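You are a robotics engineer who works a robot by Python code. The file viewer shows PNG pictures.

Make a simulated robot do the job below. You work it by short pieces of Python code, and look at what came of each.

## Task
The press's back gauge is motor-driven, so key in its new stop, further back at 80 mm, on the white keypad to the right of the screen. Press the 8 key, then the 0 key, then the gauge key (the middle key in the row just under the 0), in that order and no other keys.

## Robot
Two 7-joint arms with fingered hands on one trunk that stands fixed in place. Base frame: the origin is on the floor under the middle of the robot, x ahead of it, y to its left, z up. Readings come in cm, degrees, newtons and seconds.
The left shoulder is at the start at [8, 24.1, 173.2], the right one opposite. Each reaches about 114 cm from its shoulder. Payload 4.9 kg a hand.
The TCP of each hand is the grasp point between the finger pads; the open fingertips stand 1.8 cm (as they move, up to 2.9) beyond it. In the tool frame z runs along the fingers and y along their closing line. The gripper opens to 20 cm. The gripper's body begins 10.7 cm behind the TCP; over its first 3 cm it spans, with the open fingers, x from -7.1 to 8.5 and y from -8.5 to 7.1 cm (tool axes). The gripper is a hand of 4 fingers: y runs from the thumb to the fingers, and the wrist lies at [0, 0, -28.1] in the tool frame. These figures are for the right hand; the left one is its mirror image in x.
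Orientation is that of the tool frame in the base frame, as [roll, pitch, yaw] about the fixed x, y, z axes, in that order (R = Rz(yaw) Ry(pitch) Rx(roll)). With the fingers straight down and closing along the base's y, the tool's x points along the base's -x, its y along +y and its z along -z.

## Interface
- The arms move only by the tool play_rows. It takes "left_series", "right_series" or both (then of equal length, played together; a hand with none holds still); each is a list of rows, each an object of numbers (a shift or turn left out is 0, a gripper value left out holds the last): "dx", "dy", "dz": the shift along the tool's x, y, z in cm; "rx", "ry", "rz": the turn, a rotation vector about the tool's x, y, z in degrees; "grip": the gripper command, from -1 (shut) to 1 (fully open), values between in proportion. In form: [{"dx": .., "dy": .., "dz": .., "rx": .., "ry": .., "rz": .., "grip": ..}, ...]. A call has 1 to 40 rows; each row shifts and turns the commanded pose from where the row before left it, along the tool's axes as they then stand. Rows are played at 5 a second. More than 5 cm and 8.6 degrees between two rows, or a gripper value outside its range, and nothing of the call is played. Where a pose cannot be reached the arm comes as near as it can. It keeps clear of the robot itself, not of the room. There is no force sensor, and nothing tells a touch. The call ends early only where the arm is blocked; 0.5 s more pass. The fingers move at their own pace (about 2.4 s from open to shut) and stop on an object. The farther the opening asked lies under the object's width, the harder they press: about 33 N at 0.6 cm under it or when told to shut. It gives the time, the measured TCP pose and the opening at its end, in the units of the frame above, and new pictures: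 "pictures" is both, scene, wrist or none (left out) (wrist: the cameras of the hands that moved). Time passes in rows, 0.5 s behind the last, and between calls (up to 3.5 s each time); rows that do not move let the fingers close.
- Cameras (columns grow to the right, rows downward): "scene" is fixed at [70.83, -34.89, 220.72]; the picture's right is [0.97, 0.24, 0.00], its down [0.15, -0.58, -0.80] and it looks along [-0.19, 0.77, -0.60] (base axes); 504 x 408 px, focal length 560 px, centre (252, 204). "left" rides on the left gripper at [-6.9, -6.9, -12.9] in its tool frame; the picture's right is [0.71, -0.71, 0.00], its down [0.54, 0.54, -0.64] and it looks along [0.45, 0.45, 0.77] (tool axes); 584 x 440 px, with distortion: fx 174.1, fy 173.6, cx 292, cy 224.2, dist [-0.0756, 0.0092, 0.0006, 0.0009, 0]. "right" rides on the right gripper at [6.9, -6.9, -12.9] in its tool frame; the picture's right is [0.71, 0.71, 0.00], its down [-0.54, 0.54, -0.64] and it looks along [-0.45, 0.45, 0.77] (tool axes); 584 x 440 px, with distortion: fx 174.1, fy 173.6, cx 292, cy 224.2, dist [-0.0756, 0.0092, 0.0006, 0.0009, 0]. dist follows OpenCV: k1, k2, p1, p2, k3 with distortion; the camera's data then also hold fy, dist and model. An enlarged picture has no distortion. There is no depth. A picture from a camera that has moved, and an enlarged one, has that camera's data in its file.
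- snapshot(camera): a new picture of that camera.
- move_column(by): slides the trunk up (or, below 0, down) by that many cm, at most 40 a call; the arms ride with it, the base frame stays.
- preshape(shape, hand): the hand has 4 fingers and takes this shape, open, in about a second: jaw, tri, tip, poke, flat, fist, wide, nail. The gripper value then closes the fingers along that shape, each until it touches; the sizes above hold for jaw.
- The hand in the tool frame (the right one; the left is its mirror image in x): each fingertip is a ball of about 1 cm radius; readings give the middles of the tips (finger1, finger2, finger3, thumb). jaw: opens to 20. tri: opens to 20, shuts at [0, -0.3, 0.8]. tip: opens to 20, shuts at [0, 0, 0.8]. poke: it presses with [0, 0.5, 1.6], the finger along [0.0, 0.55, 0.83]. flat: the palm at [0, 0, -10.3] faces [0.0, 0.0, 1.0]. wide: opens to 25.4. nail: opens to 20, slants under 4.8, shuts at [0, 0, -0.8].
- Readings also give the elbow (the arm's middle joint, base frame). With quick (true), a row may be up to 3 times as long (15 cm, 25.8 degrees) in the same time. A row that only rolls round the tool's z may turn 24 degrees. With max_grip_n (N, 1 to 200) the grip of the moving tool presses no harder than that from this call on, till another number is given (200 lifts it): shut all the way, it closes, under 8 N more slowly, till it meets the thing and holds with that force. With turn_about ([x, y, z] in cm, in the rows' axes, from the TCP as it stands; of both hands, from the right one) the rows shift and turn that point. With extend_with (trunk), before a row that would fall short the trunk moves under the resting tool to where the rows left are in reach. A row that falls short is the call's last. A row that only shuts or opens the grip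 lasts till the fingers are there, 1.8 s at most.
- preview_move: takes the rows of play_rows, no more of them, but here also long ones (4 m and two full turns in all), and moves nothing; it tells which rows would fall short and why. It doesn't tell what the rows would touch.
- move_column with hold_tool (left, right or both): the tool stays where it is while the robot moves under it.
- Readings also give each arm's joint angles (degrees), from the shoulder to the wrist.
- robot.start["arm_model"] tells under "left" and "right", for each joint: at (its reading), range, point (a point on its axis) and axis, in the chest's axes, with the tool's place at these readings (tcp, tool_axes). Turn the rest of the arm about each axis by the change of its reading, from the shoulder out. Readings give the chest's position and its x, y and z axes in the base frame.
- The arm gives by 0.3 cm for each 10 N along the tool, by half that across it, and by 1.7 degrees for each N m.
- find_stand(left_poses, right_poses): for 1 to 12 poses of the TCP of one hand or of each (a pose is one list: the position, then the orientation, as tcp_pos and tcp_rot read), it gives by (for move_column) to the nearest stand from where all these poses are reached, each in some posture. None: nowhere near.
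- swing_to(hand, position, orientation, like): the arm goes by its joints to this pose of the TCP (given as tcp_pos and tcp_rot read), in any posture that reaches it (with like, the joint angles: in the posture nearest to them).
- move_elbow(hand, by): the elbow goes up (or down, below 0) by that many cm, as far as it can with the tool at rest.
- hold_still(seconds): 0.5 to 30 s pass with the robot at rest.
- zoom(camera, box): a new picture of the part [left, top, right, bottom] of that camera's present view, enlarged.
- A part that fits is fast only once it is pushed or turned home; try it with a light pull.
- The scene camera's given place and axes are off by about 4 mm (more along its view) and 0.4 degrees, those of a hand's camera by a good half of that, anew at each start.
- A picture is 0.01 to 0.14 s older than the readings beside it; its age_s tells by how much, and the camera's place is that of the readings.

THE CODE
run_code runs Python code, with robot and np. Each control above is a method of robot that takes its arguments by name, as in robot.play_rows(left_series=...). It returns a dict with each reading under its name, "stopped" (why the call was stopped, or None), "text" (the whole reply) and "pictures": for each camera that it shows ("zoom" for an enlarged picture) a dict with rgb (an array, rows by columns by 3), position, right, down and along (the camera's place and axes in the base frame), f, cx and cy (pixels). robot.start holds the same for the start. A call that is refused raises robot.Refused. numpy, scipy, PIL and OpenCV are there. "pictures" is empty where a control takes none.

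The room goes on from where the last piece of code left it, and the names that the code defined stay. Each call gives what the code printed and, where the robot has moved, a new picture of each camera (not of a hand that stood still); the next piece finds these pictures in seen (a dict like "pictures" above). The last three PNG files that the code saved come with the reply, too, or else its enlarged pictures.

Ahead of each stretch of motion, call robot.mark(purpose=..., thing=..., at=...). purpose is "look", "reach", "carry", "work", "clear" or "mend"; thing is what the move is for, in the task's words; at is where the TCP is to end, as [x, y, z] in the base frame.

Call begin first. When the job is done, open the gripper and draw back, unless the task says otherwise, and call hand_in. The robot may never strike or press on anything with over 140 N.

Request:
begin()

```text
The code runs in /workdir/runs/start0.
time: 0.0
left_tcp_pos: [38.06, 32.35, 183.84]
left_tcp_rot: [-180.0, -0.1, -179.9]
left_gripper_width: 19.96
left_shape: jaw
left_fingertips: [[-11.02, -0.03, 0.75], [0.07, 11.01, 0.83], [10.96, 0.0, 0.82], [0.04, -10.94, 0.77]]
left_joint angles: [77.8, 110.4, -40.5, 121.5, -42.5, 115.1, -25.6]
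left_elbow: [19.31, 63.62, 191.48]
right_tcp_pos: [49.51, -4.98, 181.13]
right_tcp_rot: [180.0, -0.2, -180.0]
right_gripper_width: 19.99
right_shape: jaw
right_fingertips: [[10.95, -0.04, 0.79], [0.04, 10.92, 0.86], [-10.92, 0.02, 0.8], [0.0, -10.99, 0.78]]
right_joint angles: [36.1, 118.3, -61.4, 107.3, 126.6, -105.2, -6.4]
right_elbow: [40.95, -44.05, 196.28]
trunk travel left (down, up): [-75.0, 9.0]
chest position: [0.6, 0.17, 173.3]
chest axes: [[1.0, 0.0004, -0.0035], [-0.0004, 1.0, -0.0011], [0.0035, 0.0011, 1.0]]
at 0 s; pictures: scene, right, left
```

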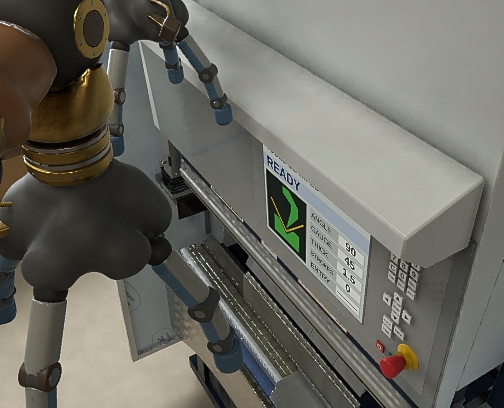

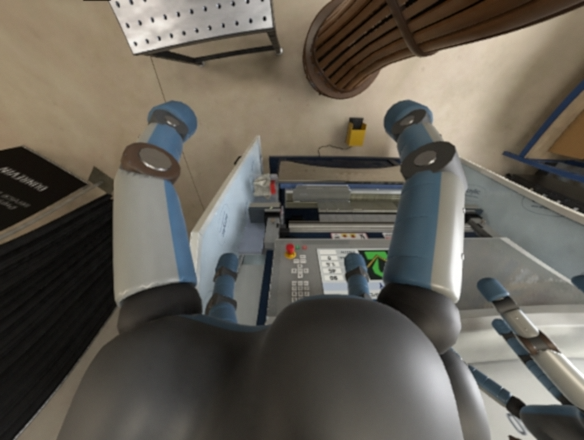

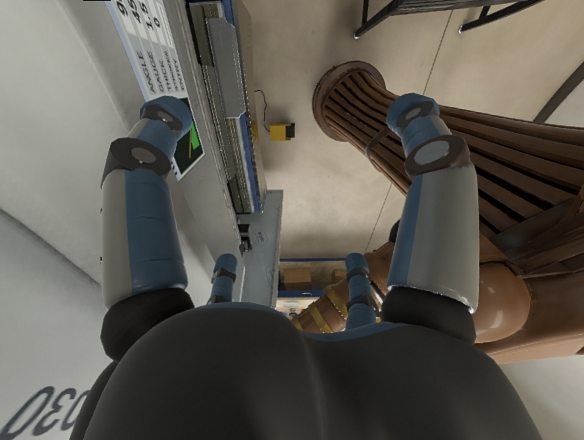

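```python
import json
print({k:(v if k not in('pictures','text') else None) for k,v in robot.start.items()})
for c,p in robot.start['pictures'].items():
    print(c,{k:v for k,v in p.items() if k!='rgb'})
z1=robot.zoom(camera='scene',box=[350,240,450,390])
z2=robot.zoom(camera='right',box=[260,230,350,310])
z3=robot.zoom(camera='scene',box=[245,135,495,400])
for z in (z1,z2,z3):
    print({k:(v if k!='rgb' else v.shape) for k,v in z['pictures']['zoom'].items()})
```

```text
{'stopped': None, 'text': None, 'time': 0.0, 'left_tcp_pos': [38.06, 32.35, 183.84], 'left_tcp_rot': [-180.0, -0.1, -179.9], 'left_gripper_width': 19.96, 'left_shape': 'jaw', 'left_fingertips': [[-11.02, -0.03, 0.75], [0.07, 11.01, 0.83], [10.96, 0.0, 0.82], [0.04, -10.94, 0.77]], 'left_joint angles': [77.8, 110.4, -40.5, 121.5, -42.5, 115.1, -25.6], 'left_elbow': [19.31, 63.62, 191.48], 'right_tcp_pos': [49.51, -4.98, 181.13], 'right_tcp_rot': [180.0, -0.2, -180.0], 'right_gripper_width': 19.99, 'right_shape': 'jaw', 'right_fingertips': [[10.95, -0.04, 0.79], [0.04, 10.92, 0.86], [-10.92, 0.02, 0.8], [0.0, -10.99, 0.78]], 'right_joint angles': [36.1, 118.3, -61.4, 107.3, 126.6, -105.2, -6.4], 'right_elbow': [40.95, -44.05, 196.28], 'trunk travel left (down, up)': [-75.0, 9.0], 'chest position': [0.6, 0.17, 173.3], 'chest axes': [[1.0, 0.0004, -0.0035], [-0.0004, 1.0, -0.0011], [0.0035, 0.0011, 1.0]], 'pictures': None, 'arm_model': {'left': {'at': [77.81, 110.37, -40.53, 121.52, -42.45, 115.13, -25.59], 'range': [[-107.0, 107.0], [-66.0, 124.0], [-147.0, 147.0], [2.0, 147.0], [-164.0, 164.0], [-115.0, 115.0], [-172.0, 172.0]], 'point': [[7.36, 23.88, 11.1], [7.4, 23.9, 0.07], [10.04, 36.18, 4.76], [18.58, 63.21, 18.67], [25.66, 54.8, 27.07], [36.58, 31.86, 39.03], [36.62, 31.87, 32.03]], 'axis': [[-0.0035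, -0.0011, 1.0], [0.9775, -0.2111, 0.0032], [-0.1967, -0.9159, -0.3498], [0.7929, 0.0613, -0.6063], [-0.3888, 0.817, -0.4259], [0.9017, 0.4323, 0.0059], [-0.0059, -0.0014, 1.0]], 'slides': [False, False, False, False, False, False, False], 'tcp': [36.74, 31.9, 10.96], 'tool_axes': [[-1.0, -0.0004, -0.0059], [-0.0005, 1.0, 0.0014], [0.0059, 0.0014, -1.0]]}, 'right': {'at': [36.08, 118.3, -61.36, 107.25, 126.65, -105.18, -6.44], 'range': [[-107.0, 107.0], [-66.0, 124.0], [-147.0, 147.0], [2.0, 147.0], [-164.0, 164.0], [-115.0, 115.0], [-172.0, 172.0]], 'point': [[7.36, -24.3, 11.04], [7.4, -24.29, 0.01], [16.92, -31.26, 6.4], [40.52, -44.01, 23.05], [45.14, -32.37, 28.94], [48.12, -5.46, 36.35], [48.16, -5.45, 29.35]], 'axis': [[0.0035, 0.0011, -1.0], [-0.5889, -0.8082, -0.003], [0.71, -0.519, 0.476], [-0.6212, -0.1432, 0.7704], [0.1062, 0.9587, 0.2639], [0.9937, -0.1117, 0.0057], [0.0059, 0.0014, -1.0]], 'slides': [False, False, False, False, False, False, False], 'tcp': [48.29, -5.42, 8.28], 'tool_axes': [[-1.0, -0.0004, -0.0059], [-0.0004, 1.0, 0.0014], [0.0059, 0.0014, -1.0]]}}}
scene {'position': array([ 70.83, -34.89, 220.72]), 'right': array([0.9699, 0.2437, 0.    ]), 'down': array([ 0.1467, -0.5839, -0.7985]), 'along': array([-0.1946,  0.7744, -0.602 ]), 'f': 560.5, 'cx': 252.0, 'cy': 204.0, 'age_s': 0.092}
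right {'position': array([ 42.63, -11.86, 194.24]), 'right': array([-0.7084,  0.7058, -0.0015]), 'down': array([0.5406, 0.5439, 0.6418]), 'along': array([ 0.4538,  0.4539, -0.7668]), 'f': 174.1, 'cx': 292.0, 'cy': 224.2, 'fy': 173.6, 'dist': array([-0.0756,  0.0092,  0.0006,  0.0009,  0.    ]), 'model': 'radial', 'age_s': 0.02}
left {'position': array([ 44.97,  25.45, 196.79]), 'right': array([-0.706 , -0.7082,  0.0014]), 'down': array([-0.5415,  0.541 ,  0.6435]), 'along': array([-0.4565,  0.4536, -0.7654]), 'f': 174.1, 'cx': 292.0, 'cy': 224.2, 'fy': 173.6, 'dist': array([-0.0756,  0.0092,  0.0006,  0.0009,  0.    ]), 'model': 'radial', 'age_s': 0.027}
{'position': array([ 70.83, -34.89, 220.72]), 'right': array([0.9699, 0.2437, 0.    ]), 'down': array([ 0.1467, -0.5839, -0.7985]), 'along': array([-0.1946,  0.7744, -0.602 ]), 'f': 1524.5, 'cx': -150.6, 'cy': -97.9, 'age_s': 0.092, 'rgb': (408, 504, 3)}
{'position': array([ 42.63, -11.86, 194.24]), 'right': array([-0.7084,  0.7058, -0.0015]), 'down': array([0.5406, 0.5439, 0.6418]), 'along': array([ 0.4538,  0.4539, -0.7668]), 'f': 934.5, 'cx': 220.0, 'cy': -31.4, 'age_s': 0.02, 'rgb': (443, 584, 3)}
{'position': array([ 70.83, -34.89, 220.72]), 'right': array([0.9699, 0.2437, 0.    ]), 'down': array([ 0.1467, -0.5839, -0.7985]), 'along': array([-0.1946,  0.7744, -0.602 ]), 'f': 862.9, 'cx': 116.0, 'cy': 106.2, 'age_s': 0.092, 'rgb': (408, 504, 3)}
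at 0 s; pictures: 002_zoom.png, 003_zoom.png, 004_zoom.png
```

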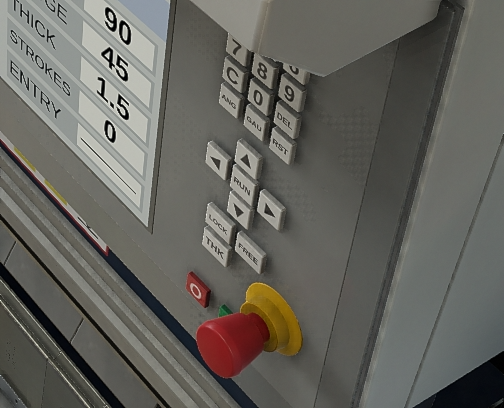

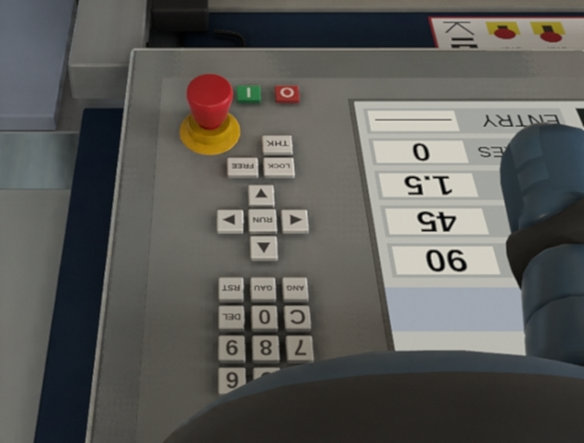

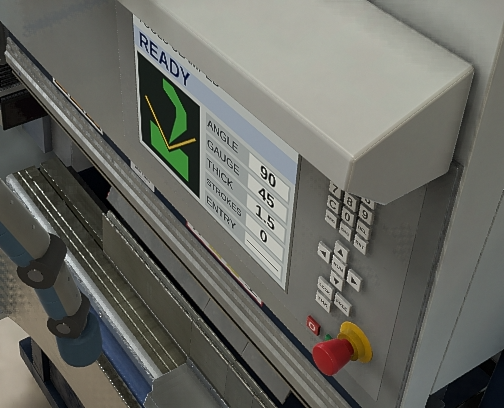

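```python
from PIL import Image
import cv2
za=robot.zoom(camera='scene',box=[370,245,454,313])['pictures']['zoom']
zb=robot.zoom(camera='scene',box=[355,290,455,385])['pictures']['zoom']
zc=robot.zoom(camera='right',box=[272,240,328,300])['pictures']['zoom']
for n,z in (('a',za),('b',zb),('c',zc)):
    print({k:(v if k!='rgb' else v.shape) for k,v in z.items()})
    im=Image.fromarray(z['rgb']); im=im.resize((im.width*2,im.height*2),Image.BICUBIC); im.save(f'z{n}.png')
```

```text
{'position': array([ 70.83, -34.89, 220.72]), 'right': array([0.9699, 0.2437, 0.    ]), 'down': array([ 0.1467, -0.5839, -0.7985]), 'along': array([-0.1946,  0.7744, -0.602 ]), 'f': 3362.9, 'cx': -708.0, 'cy': -246.0, 'age_s': 0.092, 'rgb': (408, 504, 3)}
{'position': array([ 70.83, -34.89, 220.72]), 'right': array([0.9699, 0.2437, 0.    ]), 'down': array([ 0.1467, -0.5839, -0.7985]), 'along': array([-0.1946,  0.7744, -0.602 ]), 'f': 2407.1, 'cx': -405.1, 'cy': -369.3, 'age_s': 0.092, 'rgb': (408, 504, 3)}
{'position': array([ 42.63, -11.86, 194.24]), 'right': array([-0.7084,  0.7058, -0.0015]), 'down': array([0.5406, 0.5439, 0.6418]), 'along': array([ 0.4538,  0.4539, -0.7668]), 'f': 1254.8, 'cx': 233.5, 'cy': -114.1, 'age_s': 0.02, 'rgb': (443, 584, 3)}
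at 0 s; pictures: za.png, zb.png, zc.png
```

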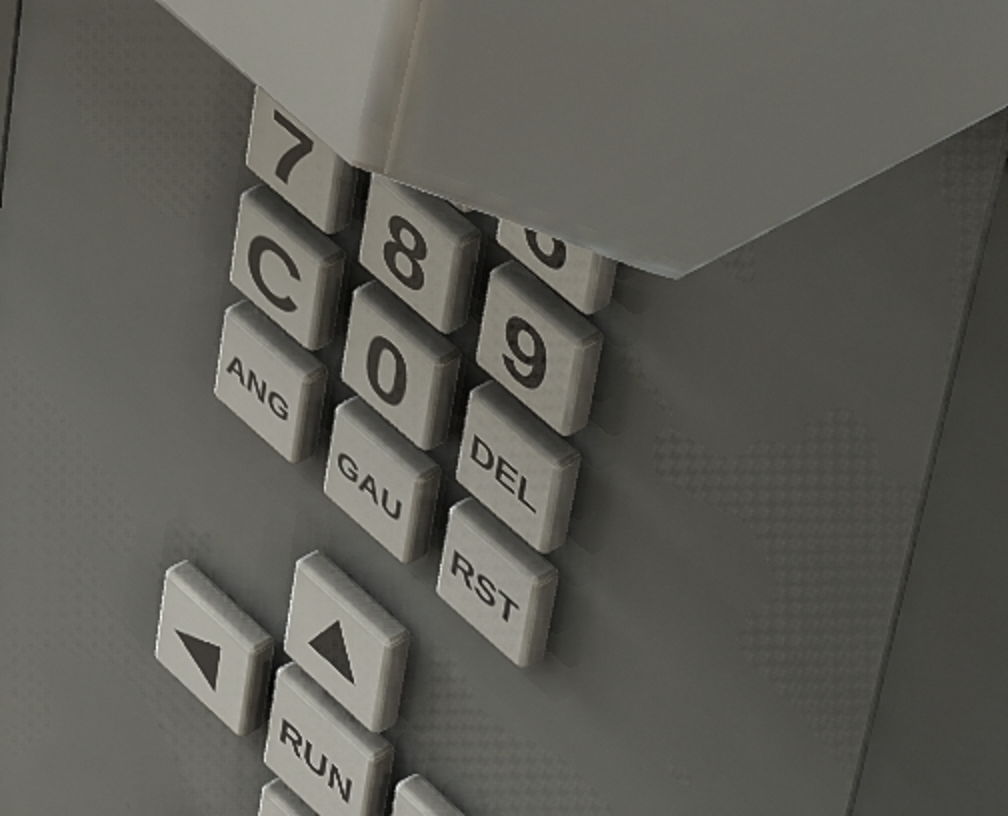

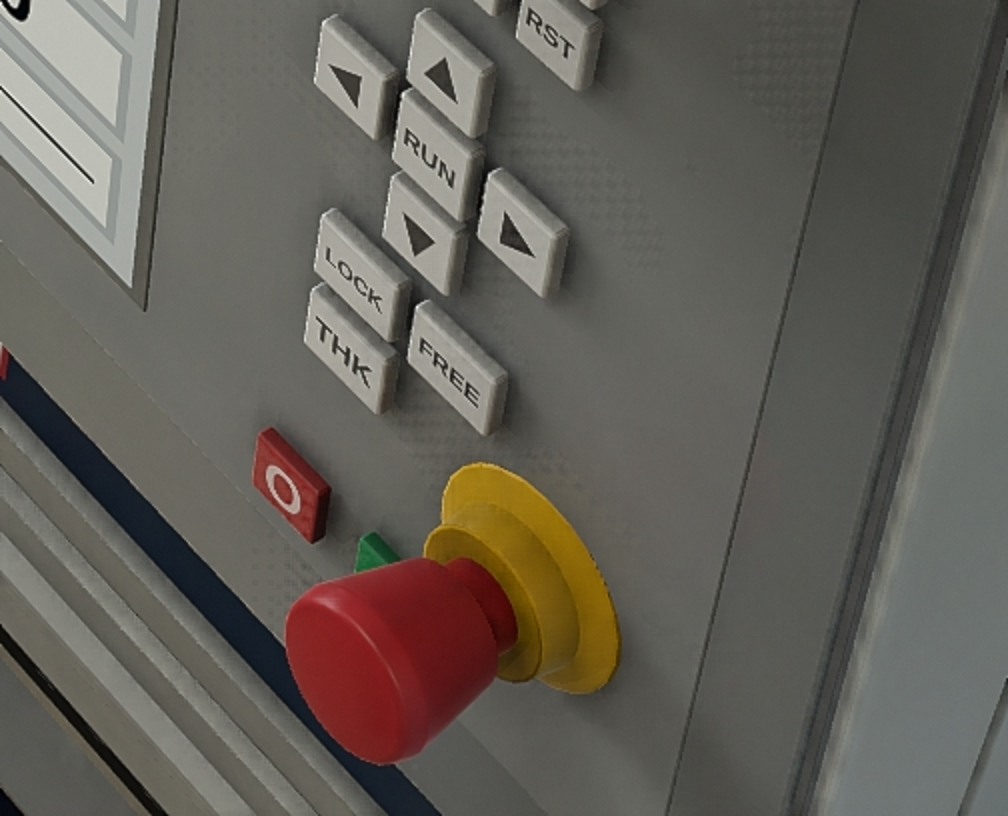

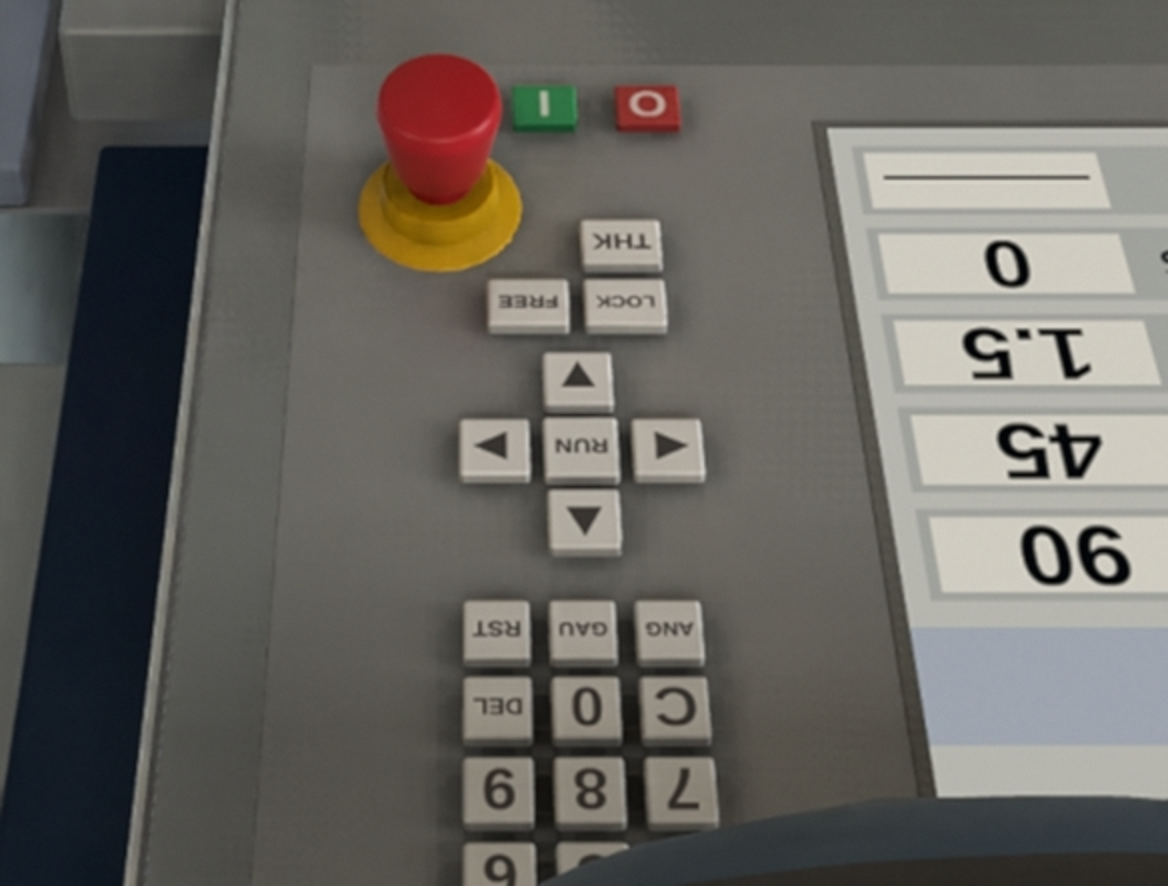

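```python
np.set_printoptions(precision=2,suppress=True,linewidth=160)
def ray(p,u,v,s=1):
    # u,v in picture upscaled by s
    u=u/s; v=v/s
    if 'dist' in p and p.get('dist') is not None:
        K=np.array([[p['f'],0,p['cx']],[0,p.get('fy',p['f']),p['cy']],[0,0,1.]])
        x,y=cv2.undistortPointsIter(np.array([[[u,v]]],float),K,np.array(p['dist'],float),None,None,(3,100,1e-9))[0,0]
    else:
        x=(u-p['cx'])/p['f']; y=(v-p['cy'])/p['f']
    d=x*np.array(p['right'])+y*np.array(p['down'])+np.array(p['along'])
    return np.array(p['position'],float),d/np.linalg.norm(d)
def tri(rs):
    A=np.zeros((3,3));b=np.zeros(3)
    for o,d in rs:
        M=np.eye(3)-np.outer(d,d);A+=M;b+=M@o
    X=np.linalg.solve(A,b)
    return X,[np.linalg.norm((np.eye(3)-np.outer(d,d))@(X-o)) for o,d in rs]
def proj(p,X):
    d=np.array(X)-p['position']; x=d@p['right']/(d@p['along']); y=d@p['down']/(d@p['along'])
    if p.get('dist') is not None:
        k1,k2,p1,p2,k3=p['dist']; r2=x*x+y*y; g=1+k1*r2+k2*r2*r2+k3*r2**3
        x,y=x*g+2*p1*x*y+p2*(r2+2*x*x), y*g+p1*(r2+2*y*y)+2*p2*x*y
    return np.array([p['cx']+p['f']*x,p['cy']+p.get('fy',p['f'])*y])
obsS={'7':(za,292,148),'8':(za,406,253),'9':(za,526,353),'C':(za,274,273),'0':(za,387,371),'DEL':(za,504,474),'ANG':(za,258,389),'GAU':(za,369,486),'RST':(za,485,589),
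 'RUN':(zb,430,158),'LOCK':(zb,353,280),'THK':(zb,343,352),'FREE':(zb,449,371),'O':(zb,283,489),'estop':(zb,343,678)}
obsR={'7':(683,790),'8':(591,790),'9':(499,790),'C':(676,707),'0':(587,707),'DEL':(498,706),'ANG':(670,629),'GAU':(583,629),'RST':(497,629),
 'RUN':(581,446),'LOCK':(625,301),'THK':(622,241),'FREE':(528,301),'O':(647,103),'estop':(440,97)}
K0={}
for k in obsS:
    p,u,v=obsS[k]
    X,e=tri([ray(p,u,v,2),ray(zc,*obsR[k],2)])
    K0[k]=X; print(k,X,np.array(e))
P=np.array([K0[k] for k in K0 if k!='estop']); c=P.mean(0)
U,S,Vt=np.linalg.svd(P-c); print(S,Vt)
```

```text
7 [ 76.06  28.06 166.42] [0.28 0.28]
8 [ 77.44  26.58 166.42] [0.31 0.31]
9 [ 78.85  25.17 166.44] [0.3 0.3]
C [ 76.15  28.1  164.39] [0.3 0.3]
0 [ 77.55  26.68 164.41] [0.3 0.3]
DEL [ 78.94  25.27 164.4 ] [0.29 0.29]
ANG [ 76.26  28.2  162.37] [0.31 0.31]
GAU [ 77.65  26.77 162.4 ] [0.29 0.29]
RST [ 79.06  25.38 162.39] [0.29 0.29]
RUN [ 77.82  27.16 157.17] [0.28 0.28]
LOCK [ 77.1   28.31 152.46] [0.27 0.27]
THK [ 77.22  28.48 150.29] [0.27 0.27]
FREE [ 78.91  26.54 152.47] [0.25 0.25]
O [ 76.77  29.43 144.98] [0.24 0.24]
estop [ 77.8   22.17 148.85] [0.23 0.23]
[25.45  5.41  0.06] [[ 0.01 -0.11  0.99]
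 [-0.7   0.71  0.09]
 [-0.71 -0.7  -0.07]]
at 0 s; pictures: none, as the robot has not moved
```

```python
zl=robot.zoom(camera='left',box=[0,0,290,300])['pictures']['zoom']
zs=robot.zoom(camera='scene',box=[340,140,504,300])['pictures']['zoom']
for n,z in (('a',zl),('b',zs)):
    print({k:(v if k!='rgb' else v.shape) for k,v in z.items()})
    im=Image.fromarray(z['rgb']); im=im.resize((im.width*2,im.height*2),Image.BICUBIC); im.save(f'z{n}.png')
im=Image.fromarray(robot.start['pictures']['right']['rgb']); im.resize((im.width*2,im.height*2),Image.BICUBIC).save('zc.png')
```

```text
{'position': array([ 44.97,  25.45, 196.79]), 'right': array([-0.71, -0.71,  0.  ]), 'down': array([-0.54,  0.54,  0.64]), 'along': array([-0.46,  0.45, -0.77]), 'f': 216.7, 'cx': 439.6, 'cy': 331.0, 'age_s': 0.027, 'rgb': (443, 584, 3)}
{'position': array([ 70.83, -34.89, 220.72]), 'right': array([0.97, 0.24, 0.  ]), 'down': array([ 0.15, -0.58, -0.8 ]), 'along': array([-0.19,  0.77, -0.6 ]), 'f': 1429.2, 'cx': -138.6, 'cy': 163.2, 'age_s': 0.092, 'rgb': (408, 504, 3)}
at 0 s; pictures: za.png, zb.png, zc.png
```

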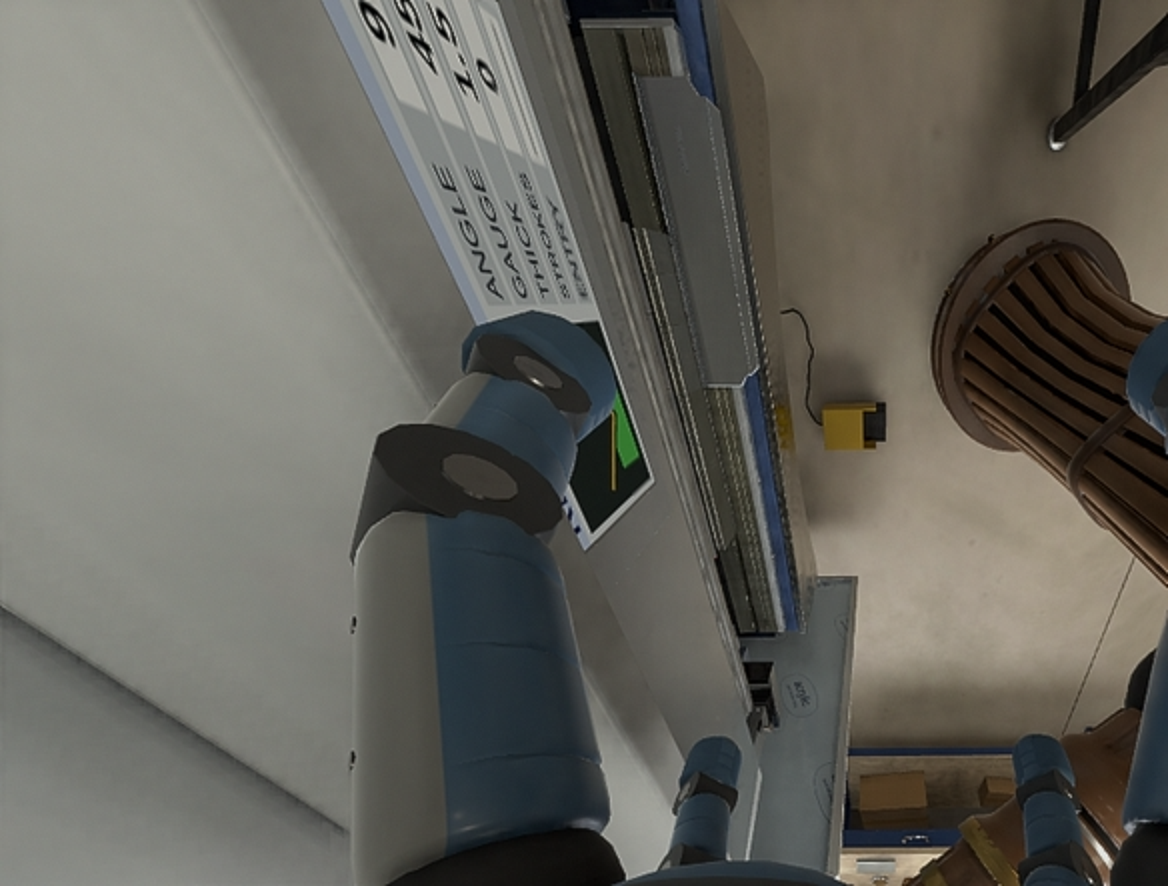

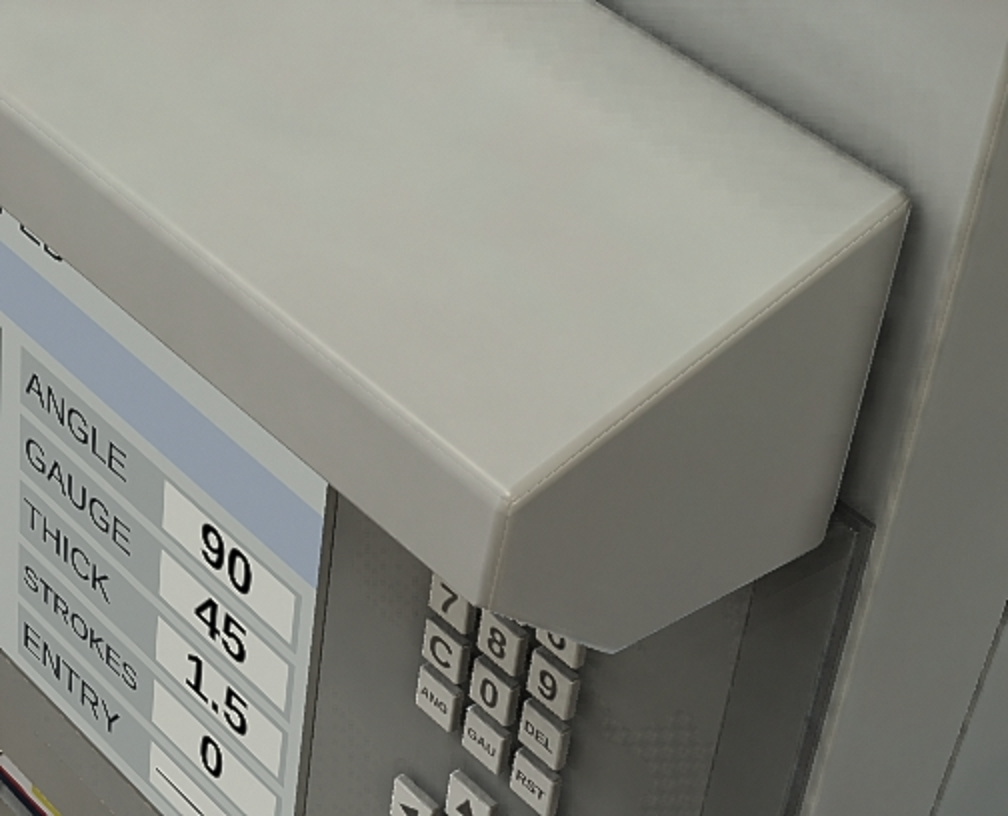

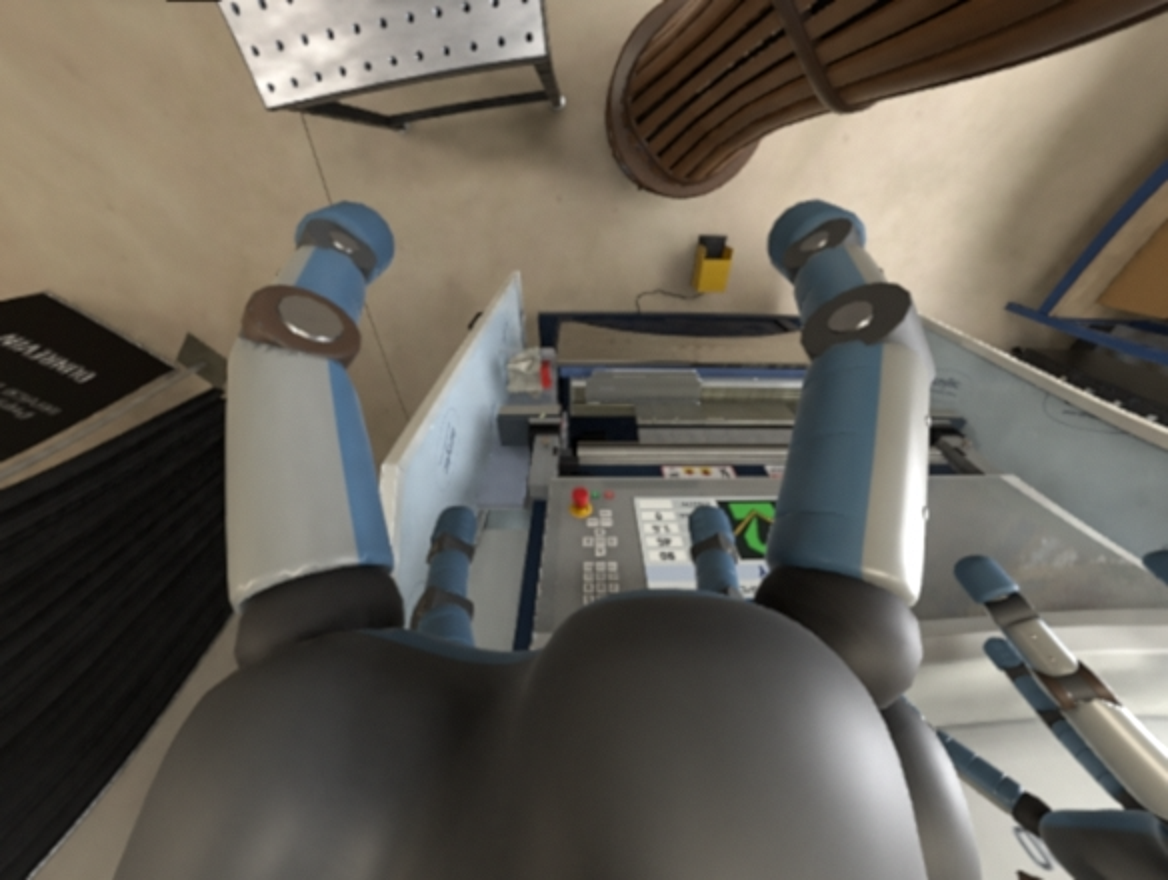

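```python
a_=np.array([1,1,0])/2**.5; r_=np.array([1,-1,0])/2**.5; z_=np.array([0,0,1.])
M=np.array([r_,a_,z_])
pr=robot.start['pictures']['right']; ps=robot.start['pictures']['scene']; pl=robot.start['pictures']['left']
def R_(p,u,v,s=1):
    o,d=ray(p,u,v,s); return M@o,M@d
for k in K0: print(k,M@K0[k])
def at(o,d,ax,val): return o+d*(val-o[ax])/d[ax]
print('hood')
o,d=R_(zs,822,545,2); Xb=at(o,d,1,73.5); print('hood bottom back',Xb, at(o,d,1,75))
for n,(u,v) in dict(bot_front=(617,652),front_low=(485,608),front_top=(507,499),back_top=(908,200)).items():
    o,d=R_(zs,u,v,2); print(n,at(o,d,0,Xb[0]))
# 2D triangulation of hood front edges
def tri2(r1,r2):
    (o1,d1),(o2,d2)=r1,r2
    t=np.linalg.solve(np.array([d1[1:],-d2[1:]]).T,o2[1:]-o1[1:]); return o1+d1*t[0],o2+d2*t[1]
print('front top',tri2(R_(zs,507,499,2),R_(zl,300,180,2)))
print('front low',tri2(R_(zs,485,608,2),R_(zl,400,160,2)))
print('guard')
for n,(u,v) in dict(bot=(518,272),top=(390,465),top2=(393,560),junction=(478,512),botback=(526,340)).items():
    o,d=R_(pr,u,v,2); print(n,o,d,[at(o,d,2,z) for z in (0,20,140,160,170)])
zg=robot.zoom(camera='right',box=[170,120,310,330])
```

```text
7 [ 33.94  73.62 166.42]
8 [ 35.97  73.56 166.42]
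9 [ 37.95  73.55 166.44]
C [ 33.98  73.72 164.39]
0 [ 35.97  73.7  164.41]
DEL [ 37.95  73.69 164.4 ]
ANG [ 33.98  73.86 162.37]
GAU [ 35.98  73.84 162.4 ]
RST [ 37.96  73.85 162.39]
RUN [ 35.82  74.23 157.17]
LOCK [ 34.5   74.54 152.46]
THK [ 34.46  74.74 150.29]
FREE [ 37.03  74.56 152.47]
O [ 33.47  75.1  144.98]
estop [ 39.34  70.69 148.85]
hood
hood bottom back [ 44.67  73.5  176.21] [ 43.73  75.   174.82]
bot_front [ 44.67  66.97 175.95]
front_low [ 44.67  62.22 179.54]
front_top [ 44.67  62.16 182.59]
back_top [ 44.67  72.78 186.28]
front top (array([ 39.62,  68.33, 176.19]), array([ 16.66,  68.33, 176.19]))
front low (array([ 43.91,  63.14, 178.51]), array([ 16.72,  63.14, 178.51]))
guard
bot [ 38.53  21.76 194.24] [ 0.17  0.21 -0.96] [array([73.04, 64.66,  0.  ]), array([69.49, 60.24, 20.  ]), array([ 48.17,  33.74, 140.  ]), array([ 44.61,  29.32, 160.  ]), array([ 42.84,  27.11, 170.  ])]
top [ 38.53  21.76 194.24] [ 0.5   0.59 -0.64] [array([189.63, 201.65,   0.  ]), array([174.08, 183.13,  20.  ]), array([ 80.72,  71.99, 140.  ]), array([ 65.17,  53.47, 160.  ]), array([ 57.39,  44.21, 170.  ])]
top2 [ 38.53  21.76 194.24] [ 0.47  0.75 -0.46] [array([237.27, 336.83,   0.  ]), array([216.81, 304.39,  20.  ]), array([ 94.03, 109.74, 140.  ]), array([ 73.56,  77.3 , 160.  ]), array([ 63.33,  61.08, 170.  ])]
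junction [ 38.53  21.76 194.24] [ 0.29  0.74 -0.61] [array([130.63, 256.96,   0.  ]), array([121.15, 232.74,  20.  ]), array([ 64.25,  87.44, 140.  ]), array([ 54.77,  63.22, 160.  ]), array([ 50.02,  51.11, 170.  ])]
botback [ 38.53  21.76 194.24] [ 0.16  0.38 -0.91] [array([ 72.42, 101.98,   0.  ]), array([68.93, 93.72, 20.  ]), array([ 47.99,  44.16, 140.  ]), array([ 44.5,  35.9, 160. ]), array([ 42.76,  31.77, 170.  ])]
at 0 s; pictures: 010_zoom.png
```

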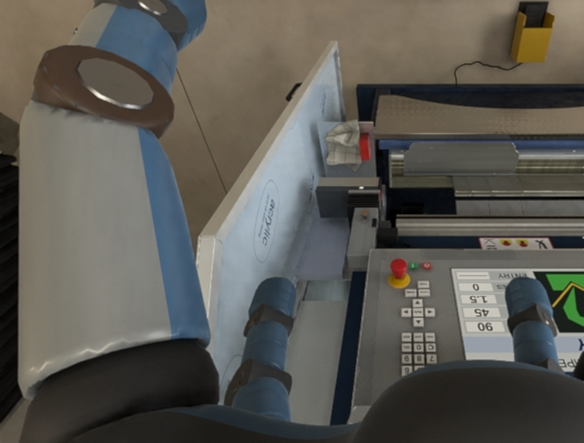

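```python
from scipy.spatial.transform import Rotation as Rot, Slerp
print('left guard bottom corner',tri([ray(ps,135,362),ray(zl,858,577,2)]), M@tri([ray(ps,135,362),ray(zl,858,577,2)])[0])
def Rm(rpy): return Rot.from_euler('xyz',rpy,degrees=True).as_matrix()
def rpy(R): return Rot.from_matrix(R).as_euler('xyz',degrees=True)
def toolR(roll,pitch=0,yaw=0):
    # roll 0: thumb on top (tool y down); pitch>0: tool z points upward; yaw>0 points to the left
    z=a_; y=-z_; x=np.cross(y,z); R=np.array([x,y,z]).T
    return Rot.from_rotvec(z_*np.radians(yaw)).as_matrix()@Rot.from_rotvec(r_*np.radians(pitch)).as_matrix()@R@Rot.from_euler('z',roll,degrees=True).as_matrix()
def row(p0,R0,p1,R1):
    d=R0.T@(np.array(p1)-p0); rv=Rot.from_matrix(R0.T@R1).as_rotvec(degrees=True)
    return dict(dx=float(d[0]),dy=float(d[1]),dz=float(d[2]),rx=float(rv[0]),ry=float(rv[1]),rz=float(rv[2]))
p0=np.array(robot.start['right_tcp_pos']); R0=Rm(robot.start['right_tcp_rot'])
for roll in (0,45,90,135,180,-135,-90,-45):
    R1=toolR(roll); p1=K0['8']-8*a_
    rows=[row(p0,R0,p1,R1),row(p1,R1,K0['8']-1.5*a_,R1),row(K0['8']-1.5*a_,R1,K0['GAU']-1.5*a_,R1)]
    try:
        r=robot.preview_move(right_series=rows); print(roll,round(np.degrees(Rot.from_matrix(R0.T@R1).magnitude())),r['text'])
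    except Exception as e: print(roll,e)
```

```text
left guard bottom corner (array([-17.82, 102.76,  16.82]), [np.float64(0.9351680149854307), np.float64(0.9351680149854084)]) [-85.26  60.07  16.82]
0 149 every row is in reach
right fingertips at the last pose, as now bent (base frame): [[84.8, 18.4, 162.6], [77.1, 26.1, 151.7], [69.3, 33.8, 162.5], [77.0, 26.1, 173.6]]
45 120 every row is in reach
right fingertips at the last pose, as now bent (base frame): [[82.5, 20.6, 154.9], [71.6, 31.5, 154.8], [71.6, 31.5, 170.3], [82.5, 20.6, 170.4]]
90 99 every row is in reach
right fingertips at the last pose, as now bent (base frame): [[77.1, 26.1, 151.7], [69.3, 33.8, 162.5], [77.0, 26.1, 173.5], [84.8, 18.3, 162.6]]
135 90 every row is in reach
right fingertips at the last pose, as now bent (base frame): [[71.6, 31.5, 154.8], [71.6, 31.5, 170.3], [82.5, 20.6, 170.3], [82.6, 20.6, 154.8]]
180 98 every row is in reach
right fingertips at the last pose, as now bent (base frame): [[69.3, 33.8, 162.5], [77.0, 26.1, 173.5], [84.8, 18.4, 162.6], [77.1, 26.1, 151.6]]
-135 120 every row is in reach
right fingertips at the last pose, as now bent (base frame): [[71.6, 31.5, 170.3], [82.5, 20.6, 170.3], [82.5, 20.6, 154.9], [71.6, 31.6, 154.8]]
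-90 149 every row is in reach
right fingertips at the last pose, as now bent (base frame): [[77.0, 26.1, 173.5], [84.8, 18.4, 162.6], [77.1, 26.1, 151.7], [69.3, 33.9, 162.5]]
-45 180 every row is in reach
right fingertips at the last pose, as now bent (base frame): [[82.5, 20.6, 170.3], [82.5, 20.6, 154.9], [71.6, 31.5, 154.8], [71.5, 31.6, 170.3]]
at 0 s; pictures: scene
```

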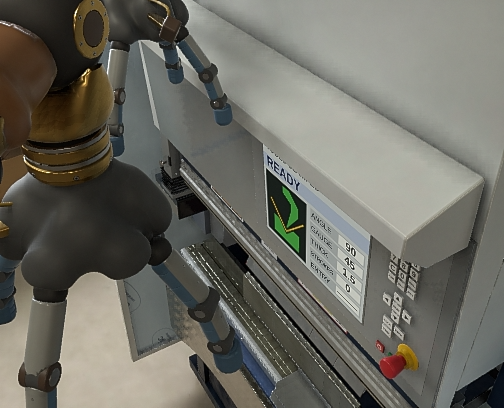

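```python
robot.mark(purpose='reach',thing='the 8 key',at=[float(v) for v in K0['8']-8*a_])
r=robot.preshape(shape='poke',hand='right'); print(r['text'])
```

```text
time: 1.6
left_tcp_pos: [38.06, 32.3, 183.86]
left_tcp_rot: [-179.9, -0.1, -179.8]
left_gripper_width: 19.96
left_shape: jaw
left_fingertips: [[-11.02, -0.03, 0.75], [0.07, 11.01, 0.83], [10.96, 0.0, 0.82], [0.04, -10.94, 0.77]]
left_joint angles: [77.8, 110.4, -40.5, 121.5, -42.4, 115.1, -25.5]
left_elbow: [19.09, 63.62, 191.7]
right_tcp_pos: [49.5, -5.0, 181.15]
right_tcp_rot: [-179.9, -0.2, -179.9]
right_gripper_width: 0.0
right_shape: poke
right_fingertips: [[3.3, 0.0, -3.66], [0.0, 3.21, -3.6], [-3.26, 0.01, -3.76], [-0.04, 0.55, 0.66]]
right_joint angles: [36.0, 118.3, -61.4, 107.2, 126.7, -105.3, -6.5]
right_elbow: [40.95, -44.05, 196.28]
trunk travel left (down, up): [-75.0, 9.0]
chest position: [0.6, 0.17, 173.3]
chest axes: [[1.0, 0.0, -0.0035], [0.0, 1.0, -0.0011], [0.0035, 0.0011, 1.0]]
at 2 s; pictures: scene, right
```

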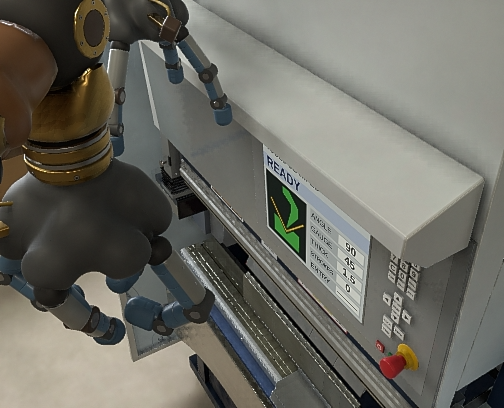

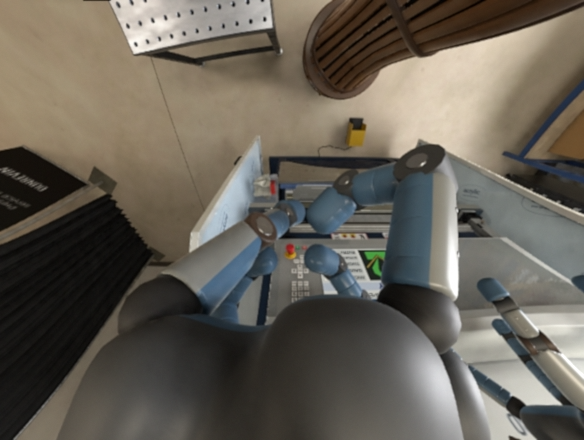

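```python
cur=r
p0=np.array(r['right_tcp_pos']); R0=Rm(r['right_tcp_rot'])
tipT=np.array([-0.04,0.55,0.66])
zt=robot.zoom(camera='right',box=[240,165,370,265])['pictures']['zoom']
zs2=robot.zoom(camera='scene',box=[0,230,230,400])['pictures']['zoom']
for n,z in (('a',zt),('b',zs2)):
    im=cv2.resize(z['rgb'],None,fx=2,fy=2,interpolation=cv2.INTER_CUBIC)
    for t in r['right_fingertips']:
        X=p0+R0@np.array(t); uv=proj(z,X)*2; rad=2*z['f']/np.linalg.norm(X-z['position'])
        cv2.circle(im,tuple(int(v) for v in uv),int(rad),(255,255,0),1); cv2.circle(im,tuple(int(v) for v in uv),2,(255,0,0),-1)
    Image.fromarray(im).save(f'z{n}.png')
am=robot.start['arm_model']['right']
def fk(q,full=False):
    R=np.eye(3);t=np.zeros(3);pts=[]
    for i in range(7):
        ax=np.array(am['axis'][i]);pt=np.array(am['point'][i]); pts.append(R@pt+t)
        Ri=Rot.from_rotvec(ax/np.linalg.norm(ax)*np.radians(q[i]-am['at'][i])).as_matrix()
        t=R@(pt-Ri@pt)+t; R=R@Ri
    C=np.array(robot.start['chest axes']).T; cp=np.array(robot.start['chest position'])
    return cp+C@(R@np.array(am['tcp'])+t), C@R@np.array(am['tool_axes']).T, [cp+C@p for p in pts]
print(fk(r['right_joint angles']))
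```

```text
(array([ 48.9 ,  -5.23, 181.41]), array([[-1., -0.,  0.],
       [-0.,  1., -0.],
       [-0., -0., -1.]]), [array([  8.01, -24.11, 184.34]), array([  8.01, -24.12, 173.31]), array([ 17.56, -31.06, 179.68]), array([ 41.25, -43.75, 196.25]), array([ 45.88, -32.1 , 202.11]), array([ 48.87,  -5.18, 209.48]), array([ 48.87,  -5.19, 202.48])])
at 2 s; pictures: za.png, zb.png
```

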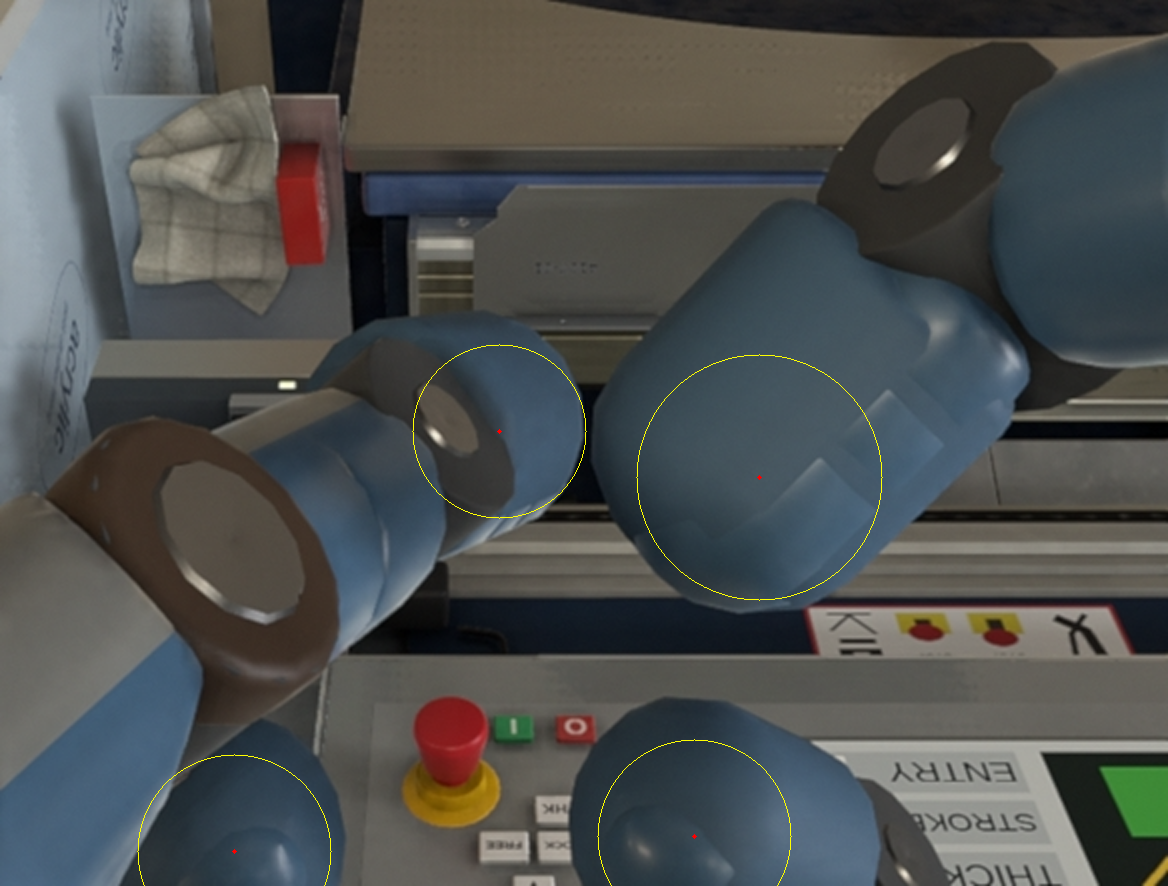

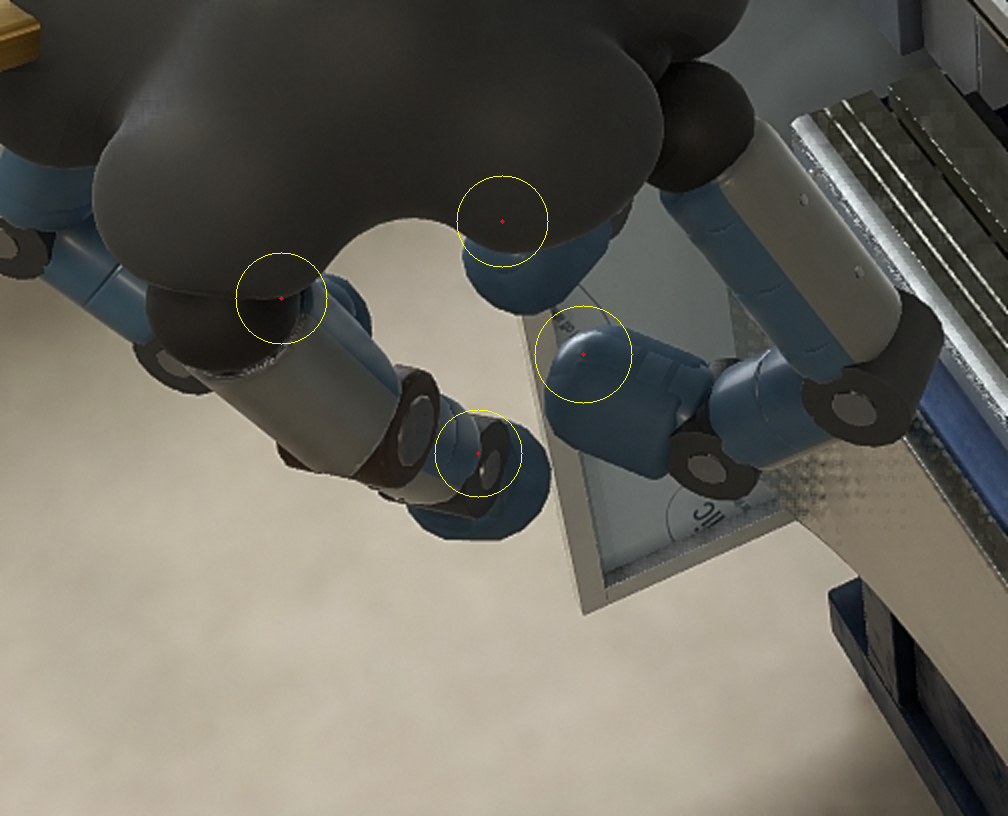

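```python
n_in=np.array([0.707,0.703,0.07]); n_in/=np.linalg.norm(n_in)
Rp=toolR(135,pitch=7)
def tcp_for(key,gap,R=None):
    R=Rp if R is None else R
    return key-n_in*(gap+1.0)-R@tipT     # gap between the ball's surface and the key's face
def path_rows(p0,R0,p1,R1,n):
    rv=Rot.from_matrix(R0.T@R1).as_rotvec(); rows=[]; pp,RR=p0,R0
    for i in range(1,n+1):
        t=i/n; s=t*t*(3-2*t)
        p=p0+(p1-p0)*s; R=R0@Rot.from_rotvec(rv*s).as_matrix()
        rows.append(row(pp,RR,p,R)); pp,RR=p,R
    return rows
p1=tcp_for(K0['8'],10)
rows=path_rows(p0,R0,p1,Rp,18)
print(max(np.linalg.norm([q['rx'],q['ry'],q['rz']]) for q in rows),max(np.linalg.norm([q['dx'],q['dy'],q['dz']]) for q in rows))
pv=robot.preview_move(right_series=rows); print(pv['text'])
if 'every row is in reach' in pv['text']:
    robot.mark(purpose='reach',thing='the 8 key',at=[float(v) for v in p1])
    r=robot.play_rows(right_series=rows,pictures='none'); print(r['text']); print(p1,rpy(Rp))
    r1=r
```

```text
8.067683413861143 2.865116979247066
every row is in reach
right fingertips at the last pose, as now bent (base frame): [[65.4, 17.2, 162.6], [65.1, 16.9, 167.1], [68.3, 13.5, 167.2], [69.6, 18.6, 165.8]]
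time: 6.5
left_tcp_pos: [38.02, 32.2, 183.8]
left_tcp_rot: [-180.0, -0.1, -179.9]
left_gripper_width: 19.97
left_shape: jaw
left_fingertips: [[-11.02, -0.03, 0.75], [0.07, 11.01, 0.83], [10.96, 0.0, 0.82], [0.04, -10.94, 0.77]]
left_joint angles: [77.8, 110.4, -40.6, 121.7, -42.4, 115.0, -25.4]
left_elbow: [19.09, 63.62, 191.7]
right_tcp_pos: [69.42, 17.86, 165.33]
right_tcp_rot: [80.0, 44.8, 128.1]
right_gripper_width: 0.0
right_shape: poke
right_fingertips: [[3.45, -0.01, -3.77], [-0.01, 3.4, -3.78], [-3.46, -0.03, -3.95], [-0.06, -0.01, 0.8]]
right_joint angles: [32.3, 55.1, -84.4, 123.6, -11.7, -40.1, 18.0]
right_elbow: [41.05, -40.08, 148.18]
right joints allow a turn about the tool's z of: [230.0, -280.0]
trunk travel left (down, up): [-75.0, 9.0]
chest position: [0.6, 0.31, 173.26]
chest axes: [[1.0, 0.0, -0.0035], [0.0, 1.0, -0.0014], [0.0035, 0.0014, 1.0]]
[ 69.49  18.16 165.16] [ 80.15  44.57 128.05]
at 6 s; pictures: scene, right
```

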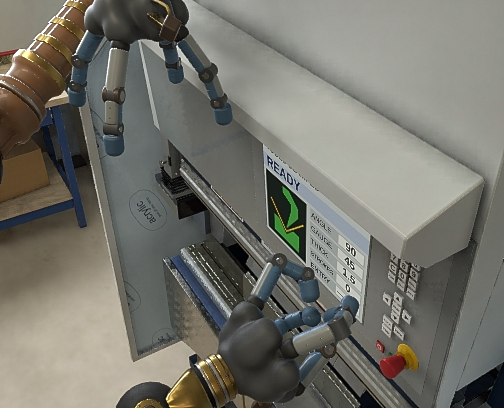

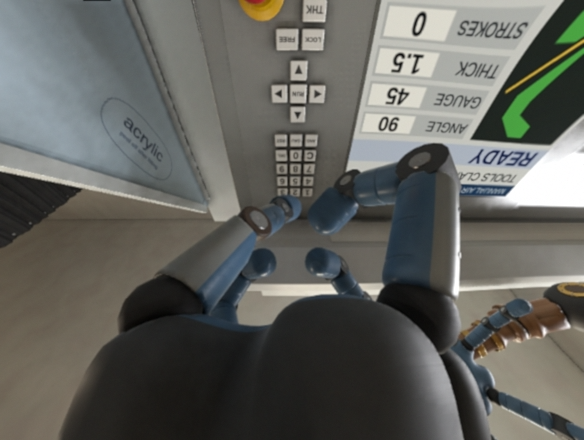

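```python
tipT=np.array([-0.05,0.0,0.8])
q=robot.zoom(camera='right',box=[250,125,345,225]); print(q['text']); zd=q['pictures']['zoom']
ze=robot.zoom(camera='right',box=[230,0,370,130])['pictures']['zoom']
zf=robot.zoom(camera='scene',box=[270,245,400,370])['pictures']['zoom']
p1m=np.array(r1['right_tcp_pos']);R1m=Rm(r1['right_tcp_rot'])
for n,z in (('a',zd),('b',ze),('c',zf)):
    print({k:(v if k!='rgb' else v.shape) for k,v in z.items()})
    im=cv2.resize(z['rgb'],None,fx=2,fy=2,interpolation=cv2.INTER_CUBIC)
    for t in r1['right_fingertips']:
        X=p1m+R1m@np.array(t); uv=proj(z,X)*2; rad=2*z['f']/np.linalg.norm(X-z['position'])
        cv2.circle(im,tuple(int(v) for v in uv),int(rad),(255,255,0),1); cv2.circle(im,tuple(int(v) for v in uv),2,(255,0,0),-1)
    for k in K0:
        uv=proj(z,K0[k])*2; cv2.circle(im,tuple(int(v) for v in uv),2,(255,0,0),-1)
    Image.fromarray(im).save(f'z{n}.png')
```

```text
4.27 times; it has an f, cx and cy of its own
{'position': array([ 61.24,   9.62, 154.04]), 'right': array([-0.71,  0.7 , -0.01]), 'down': array([-0.52, -0.52,  0.68]), 'along': array([0.48, 0.49, 0.73]), 'f': 743.7, 'cx': 267.7, 'cy': 439.4, 'age_s': 0.036, 'rgb': (443, 584, 3)}
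{'position': array([ 61.24,   9.62, 154.04]), 'right': array([-0.71,  0.7 , -0.01]), 'down': array([-0.52, -0.52,  0.68]), 'along': array([0.48, 0.49, 0.73]), 'f': 474.2, 'cx': 267.8, 'cy': 706.3, 'age_s': 0.036, 'rgb': (443, 584, 3)}
{'position': array([ 70.83, -34.89, 220.72]), 'right': array([0.97, 0.24, 0.  ]), 'down': array([ 0.15, -0.58, -0.8 ]), 'along': array([-0.19,  0.77, -0.6 ]), 'f': 1829.4, 'cx': -18.9, 'cy': -133.8, 'age_s': 0.108, 'rgb': (408, 504, 3)}
at 6 s; pictures: za.png, zb.png, zc.png
```

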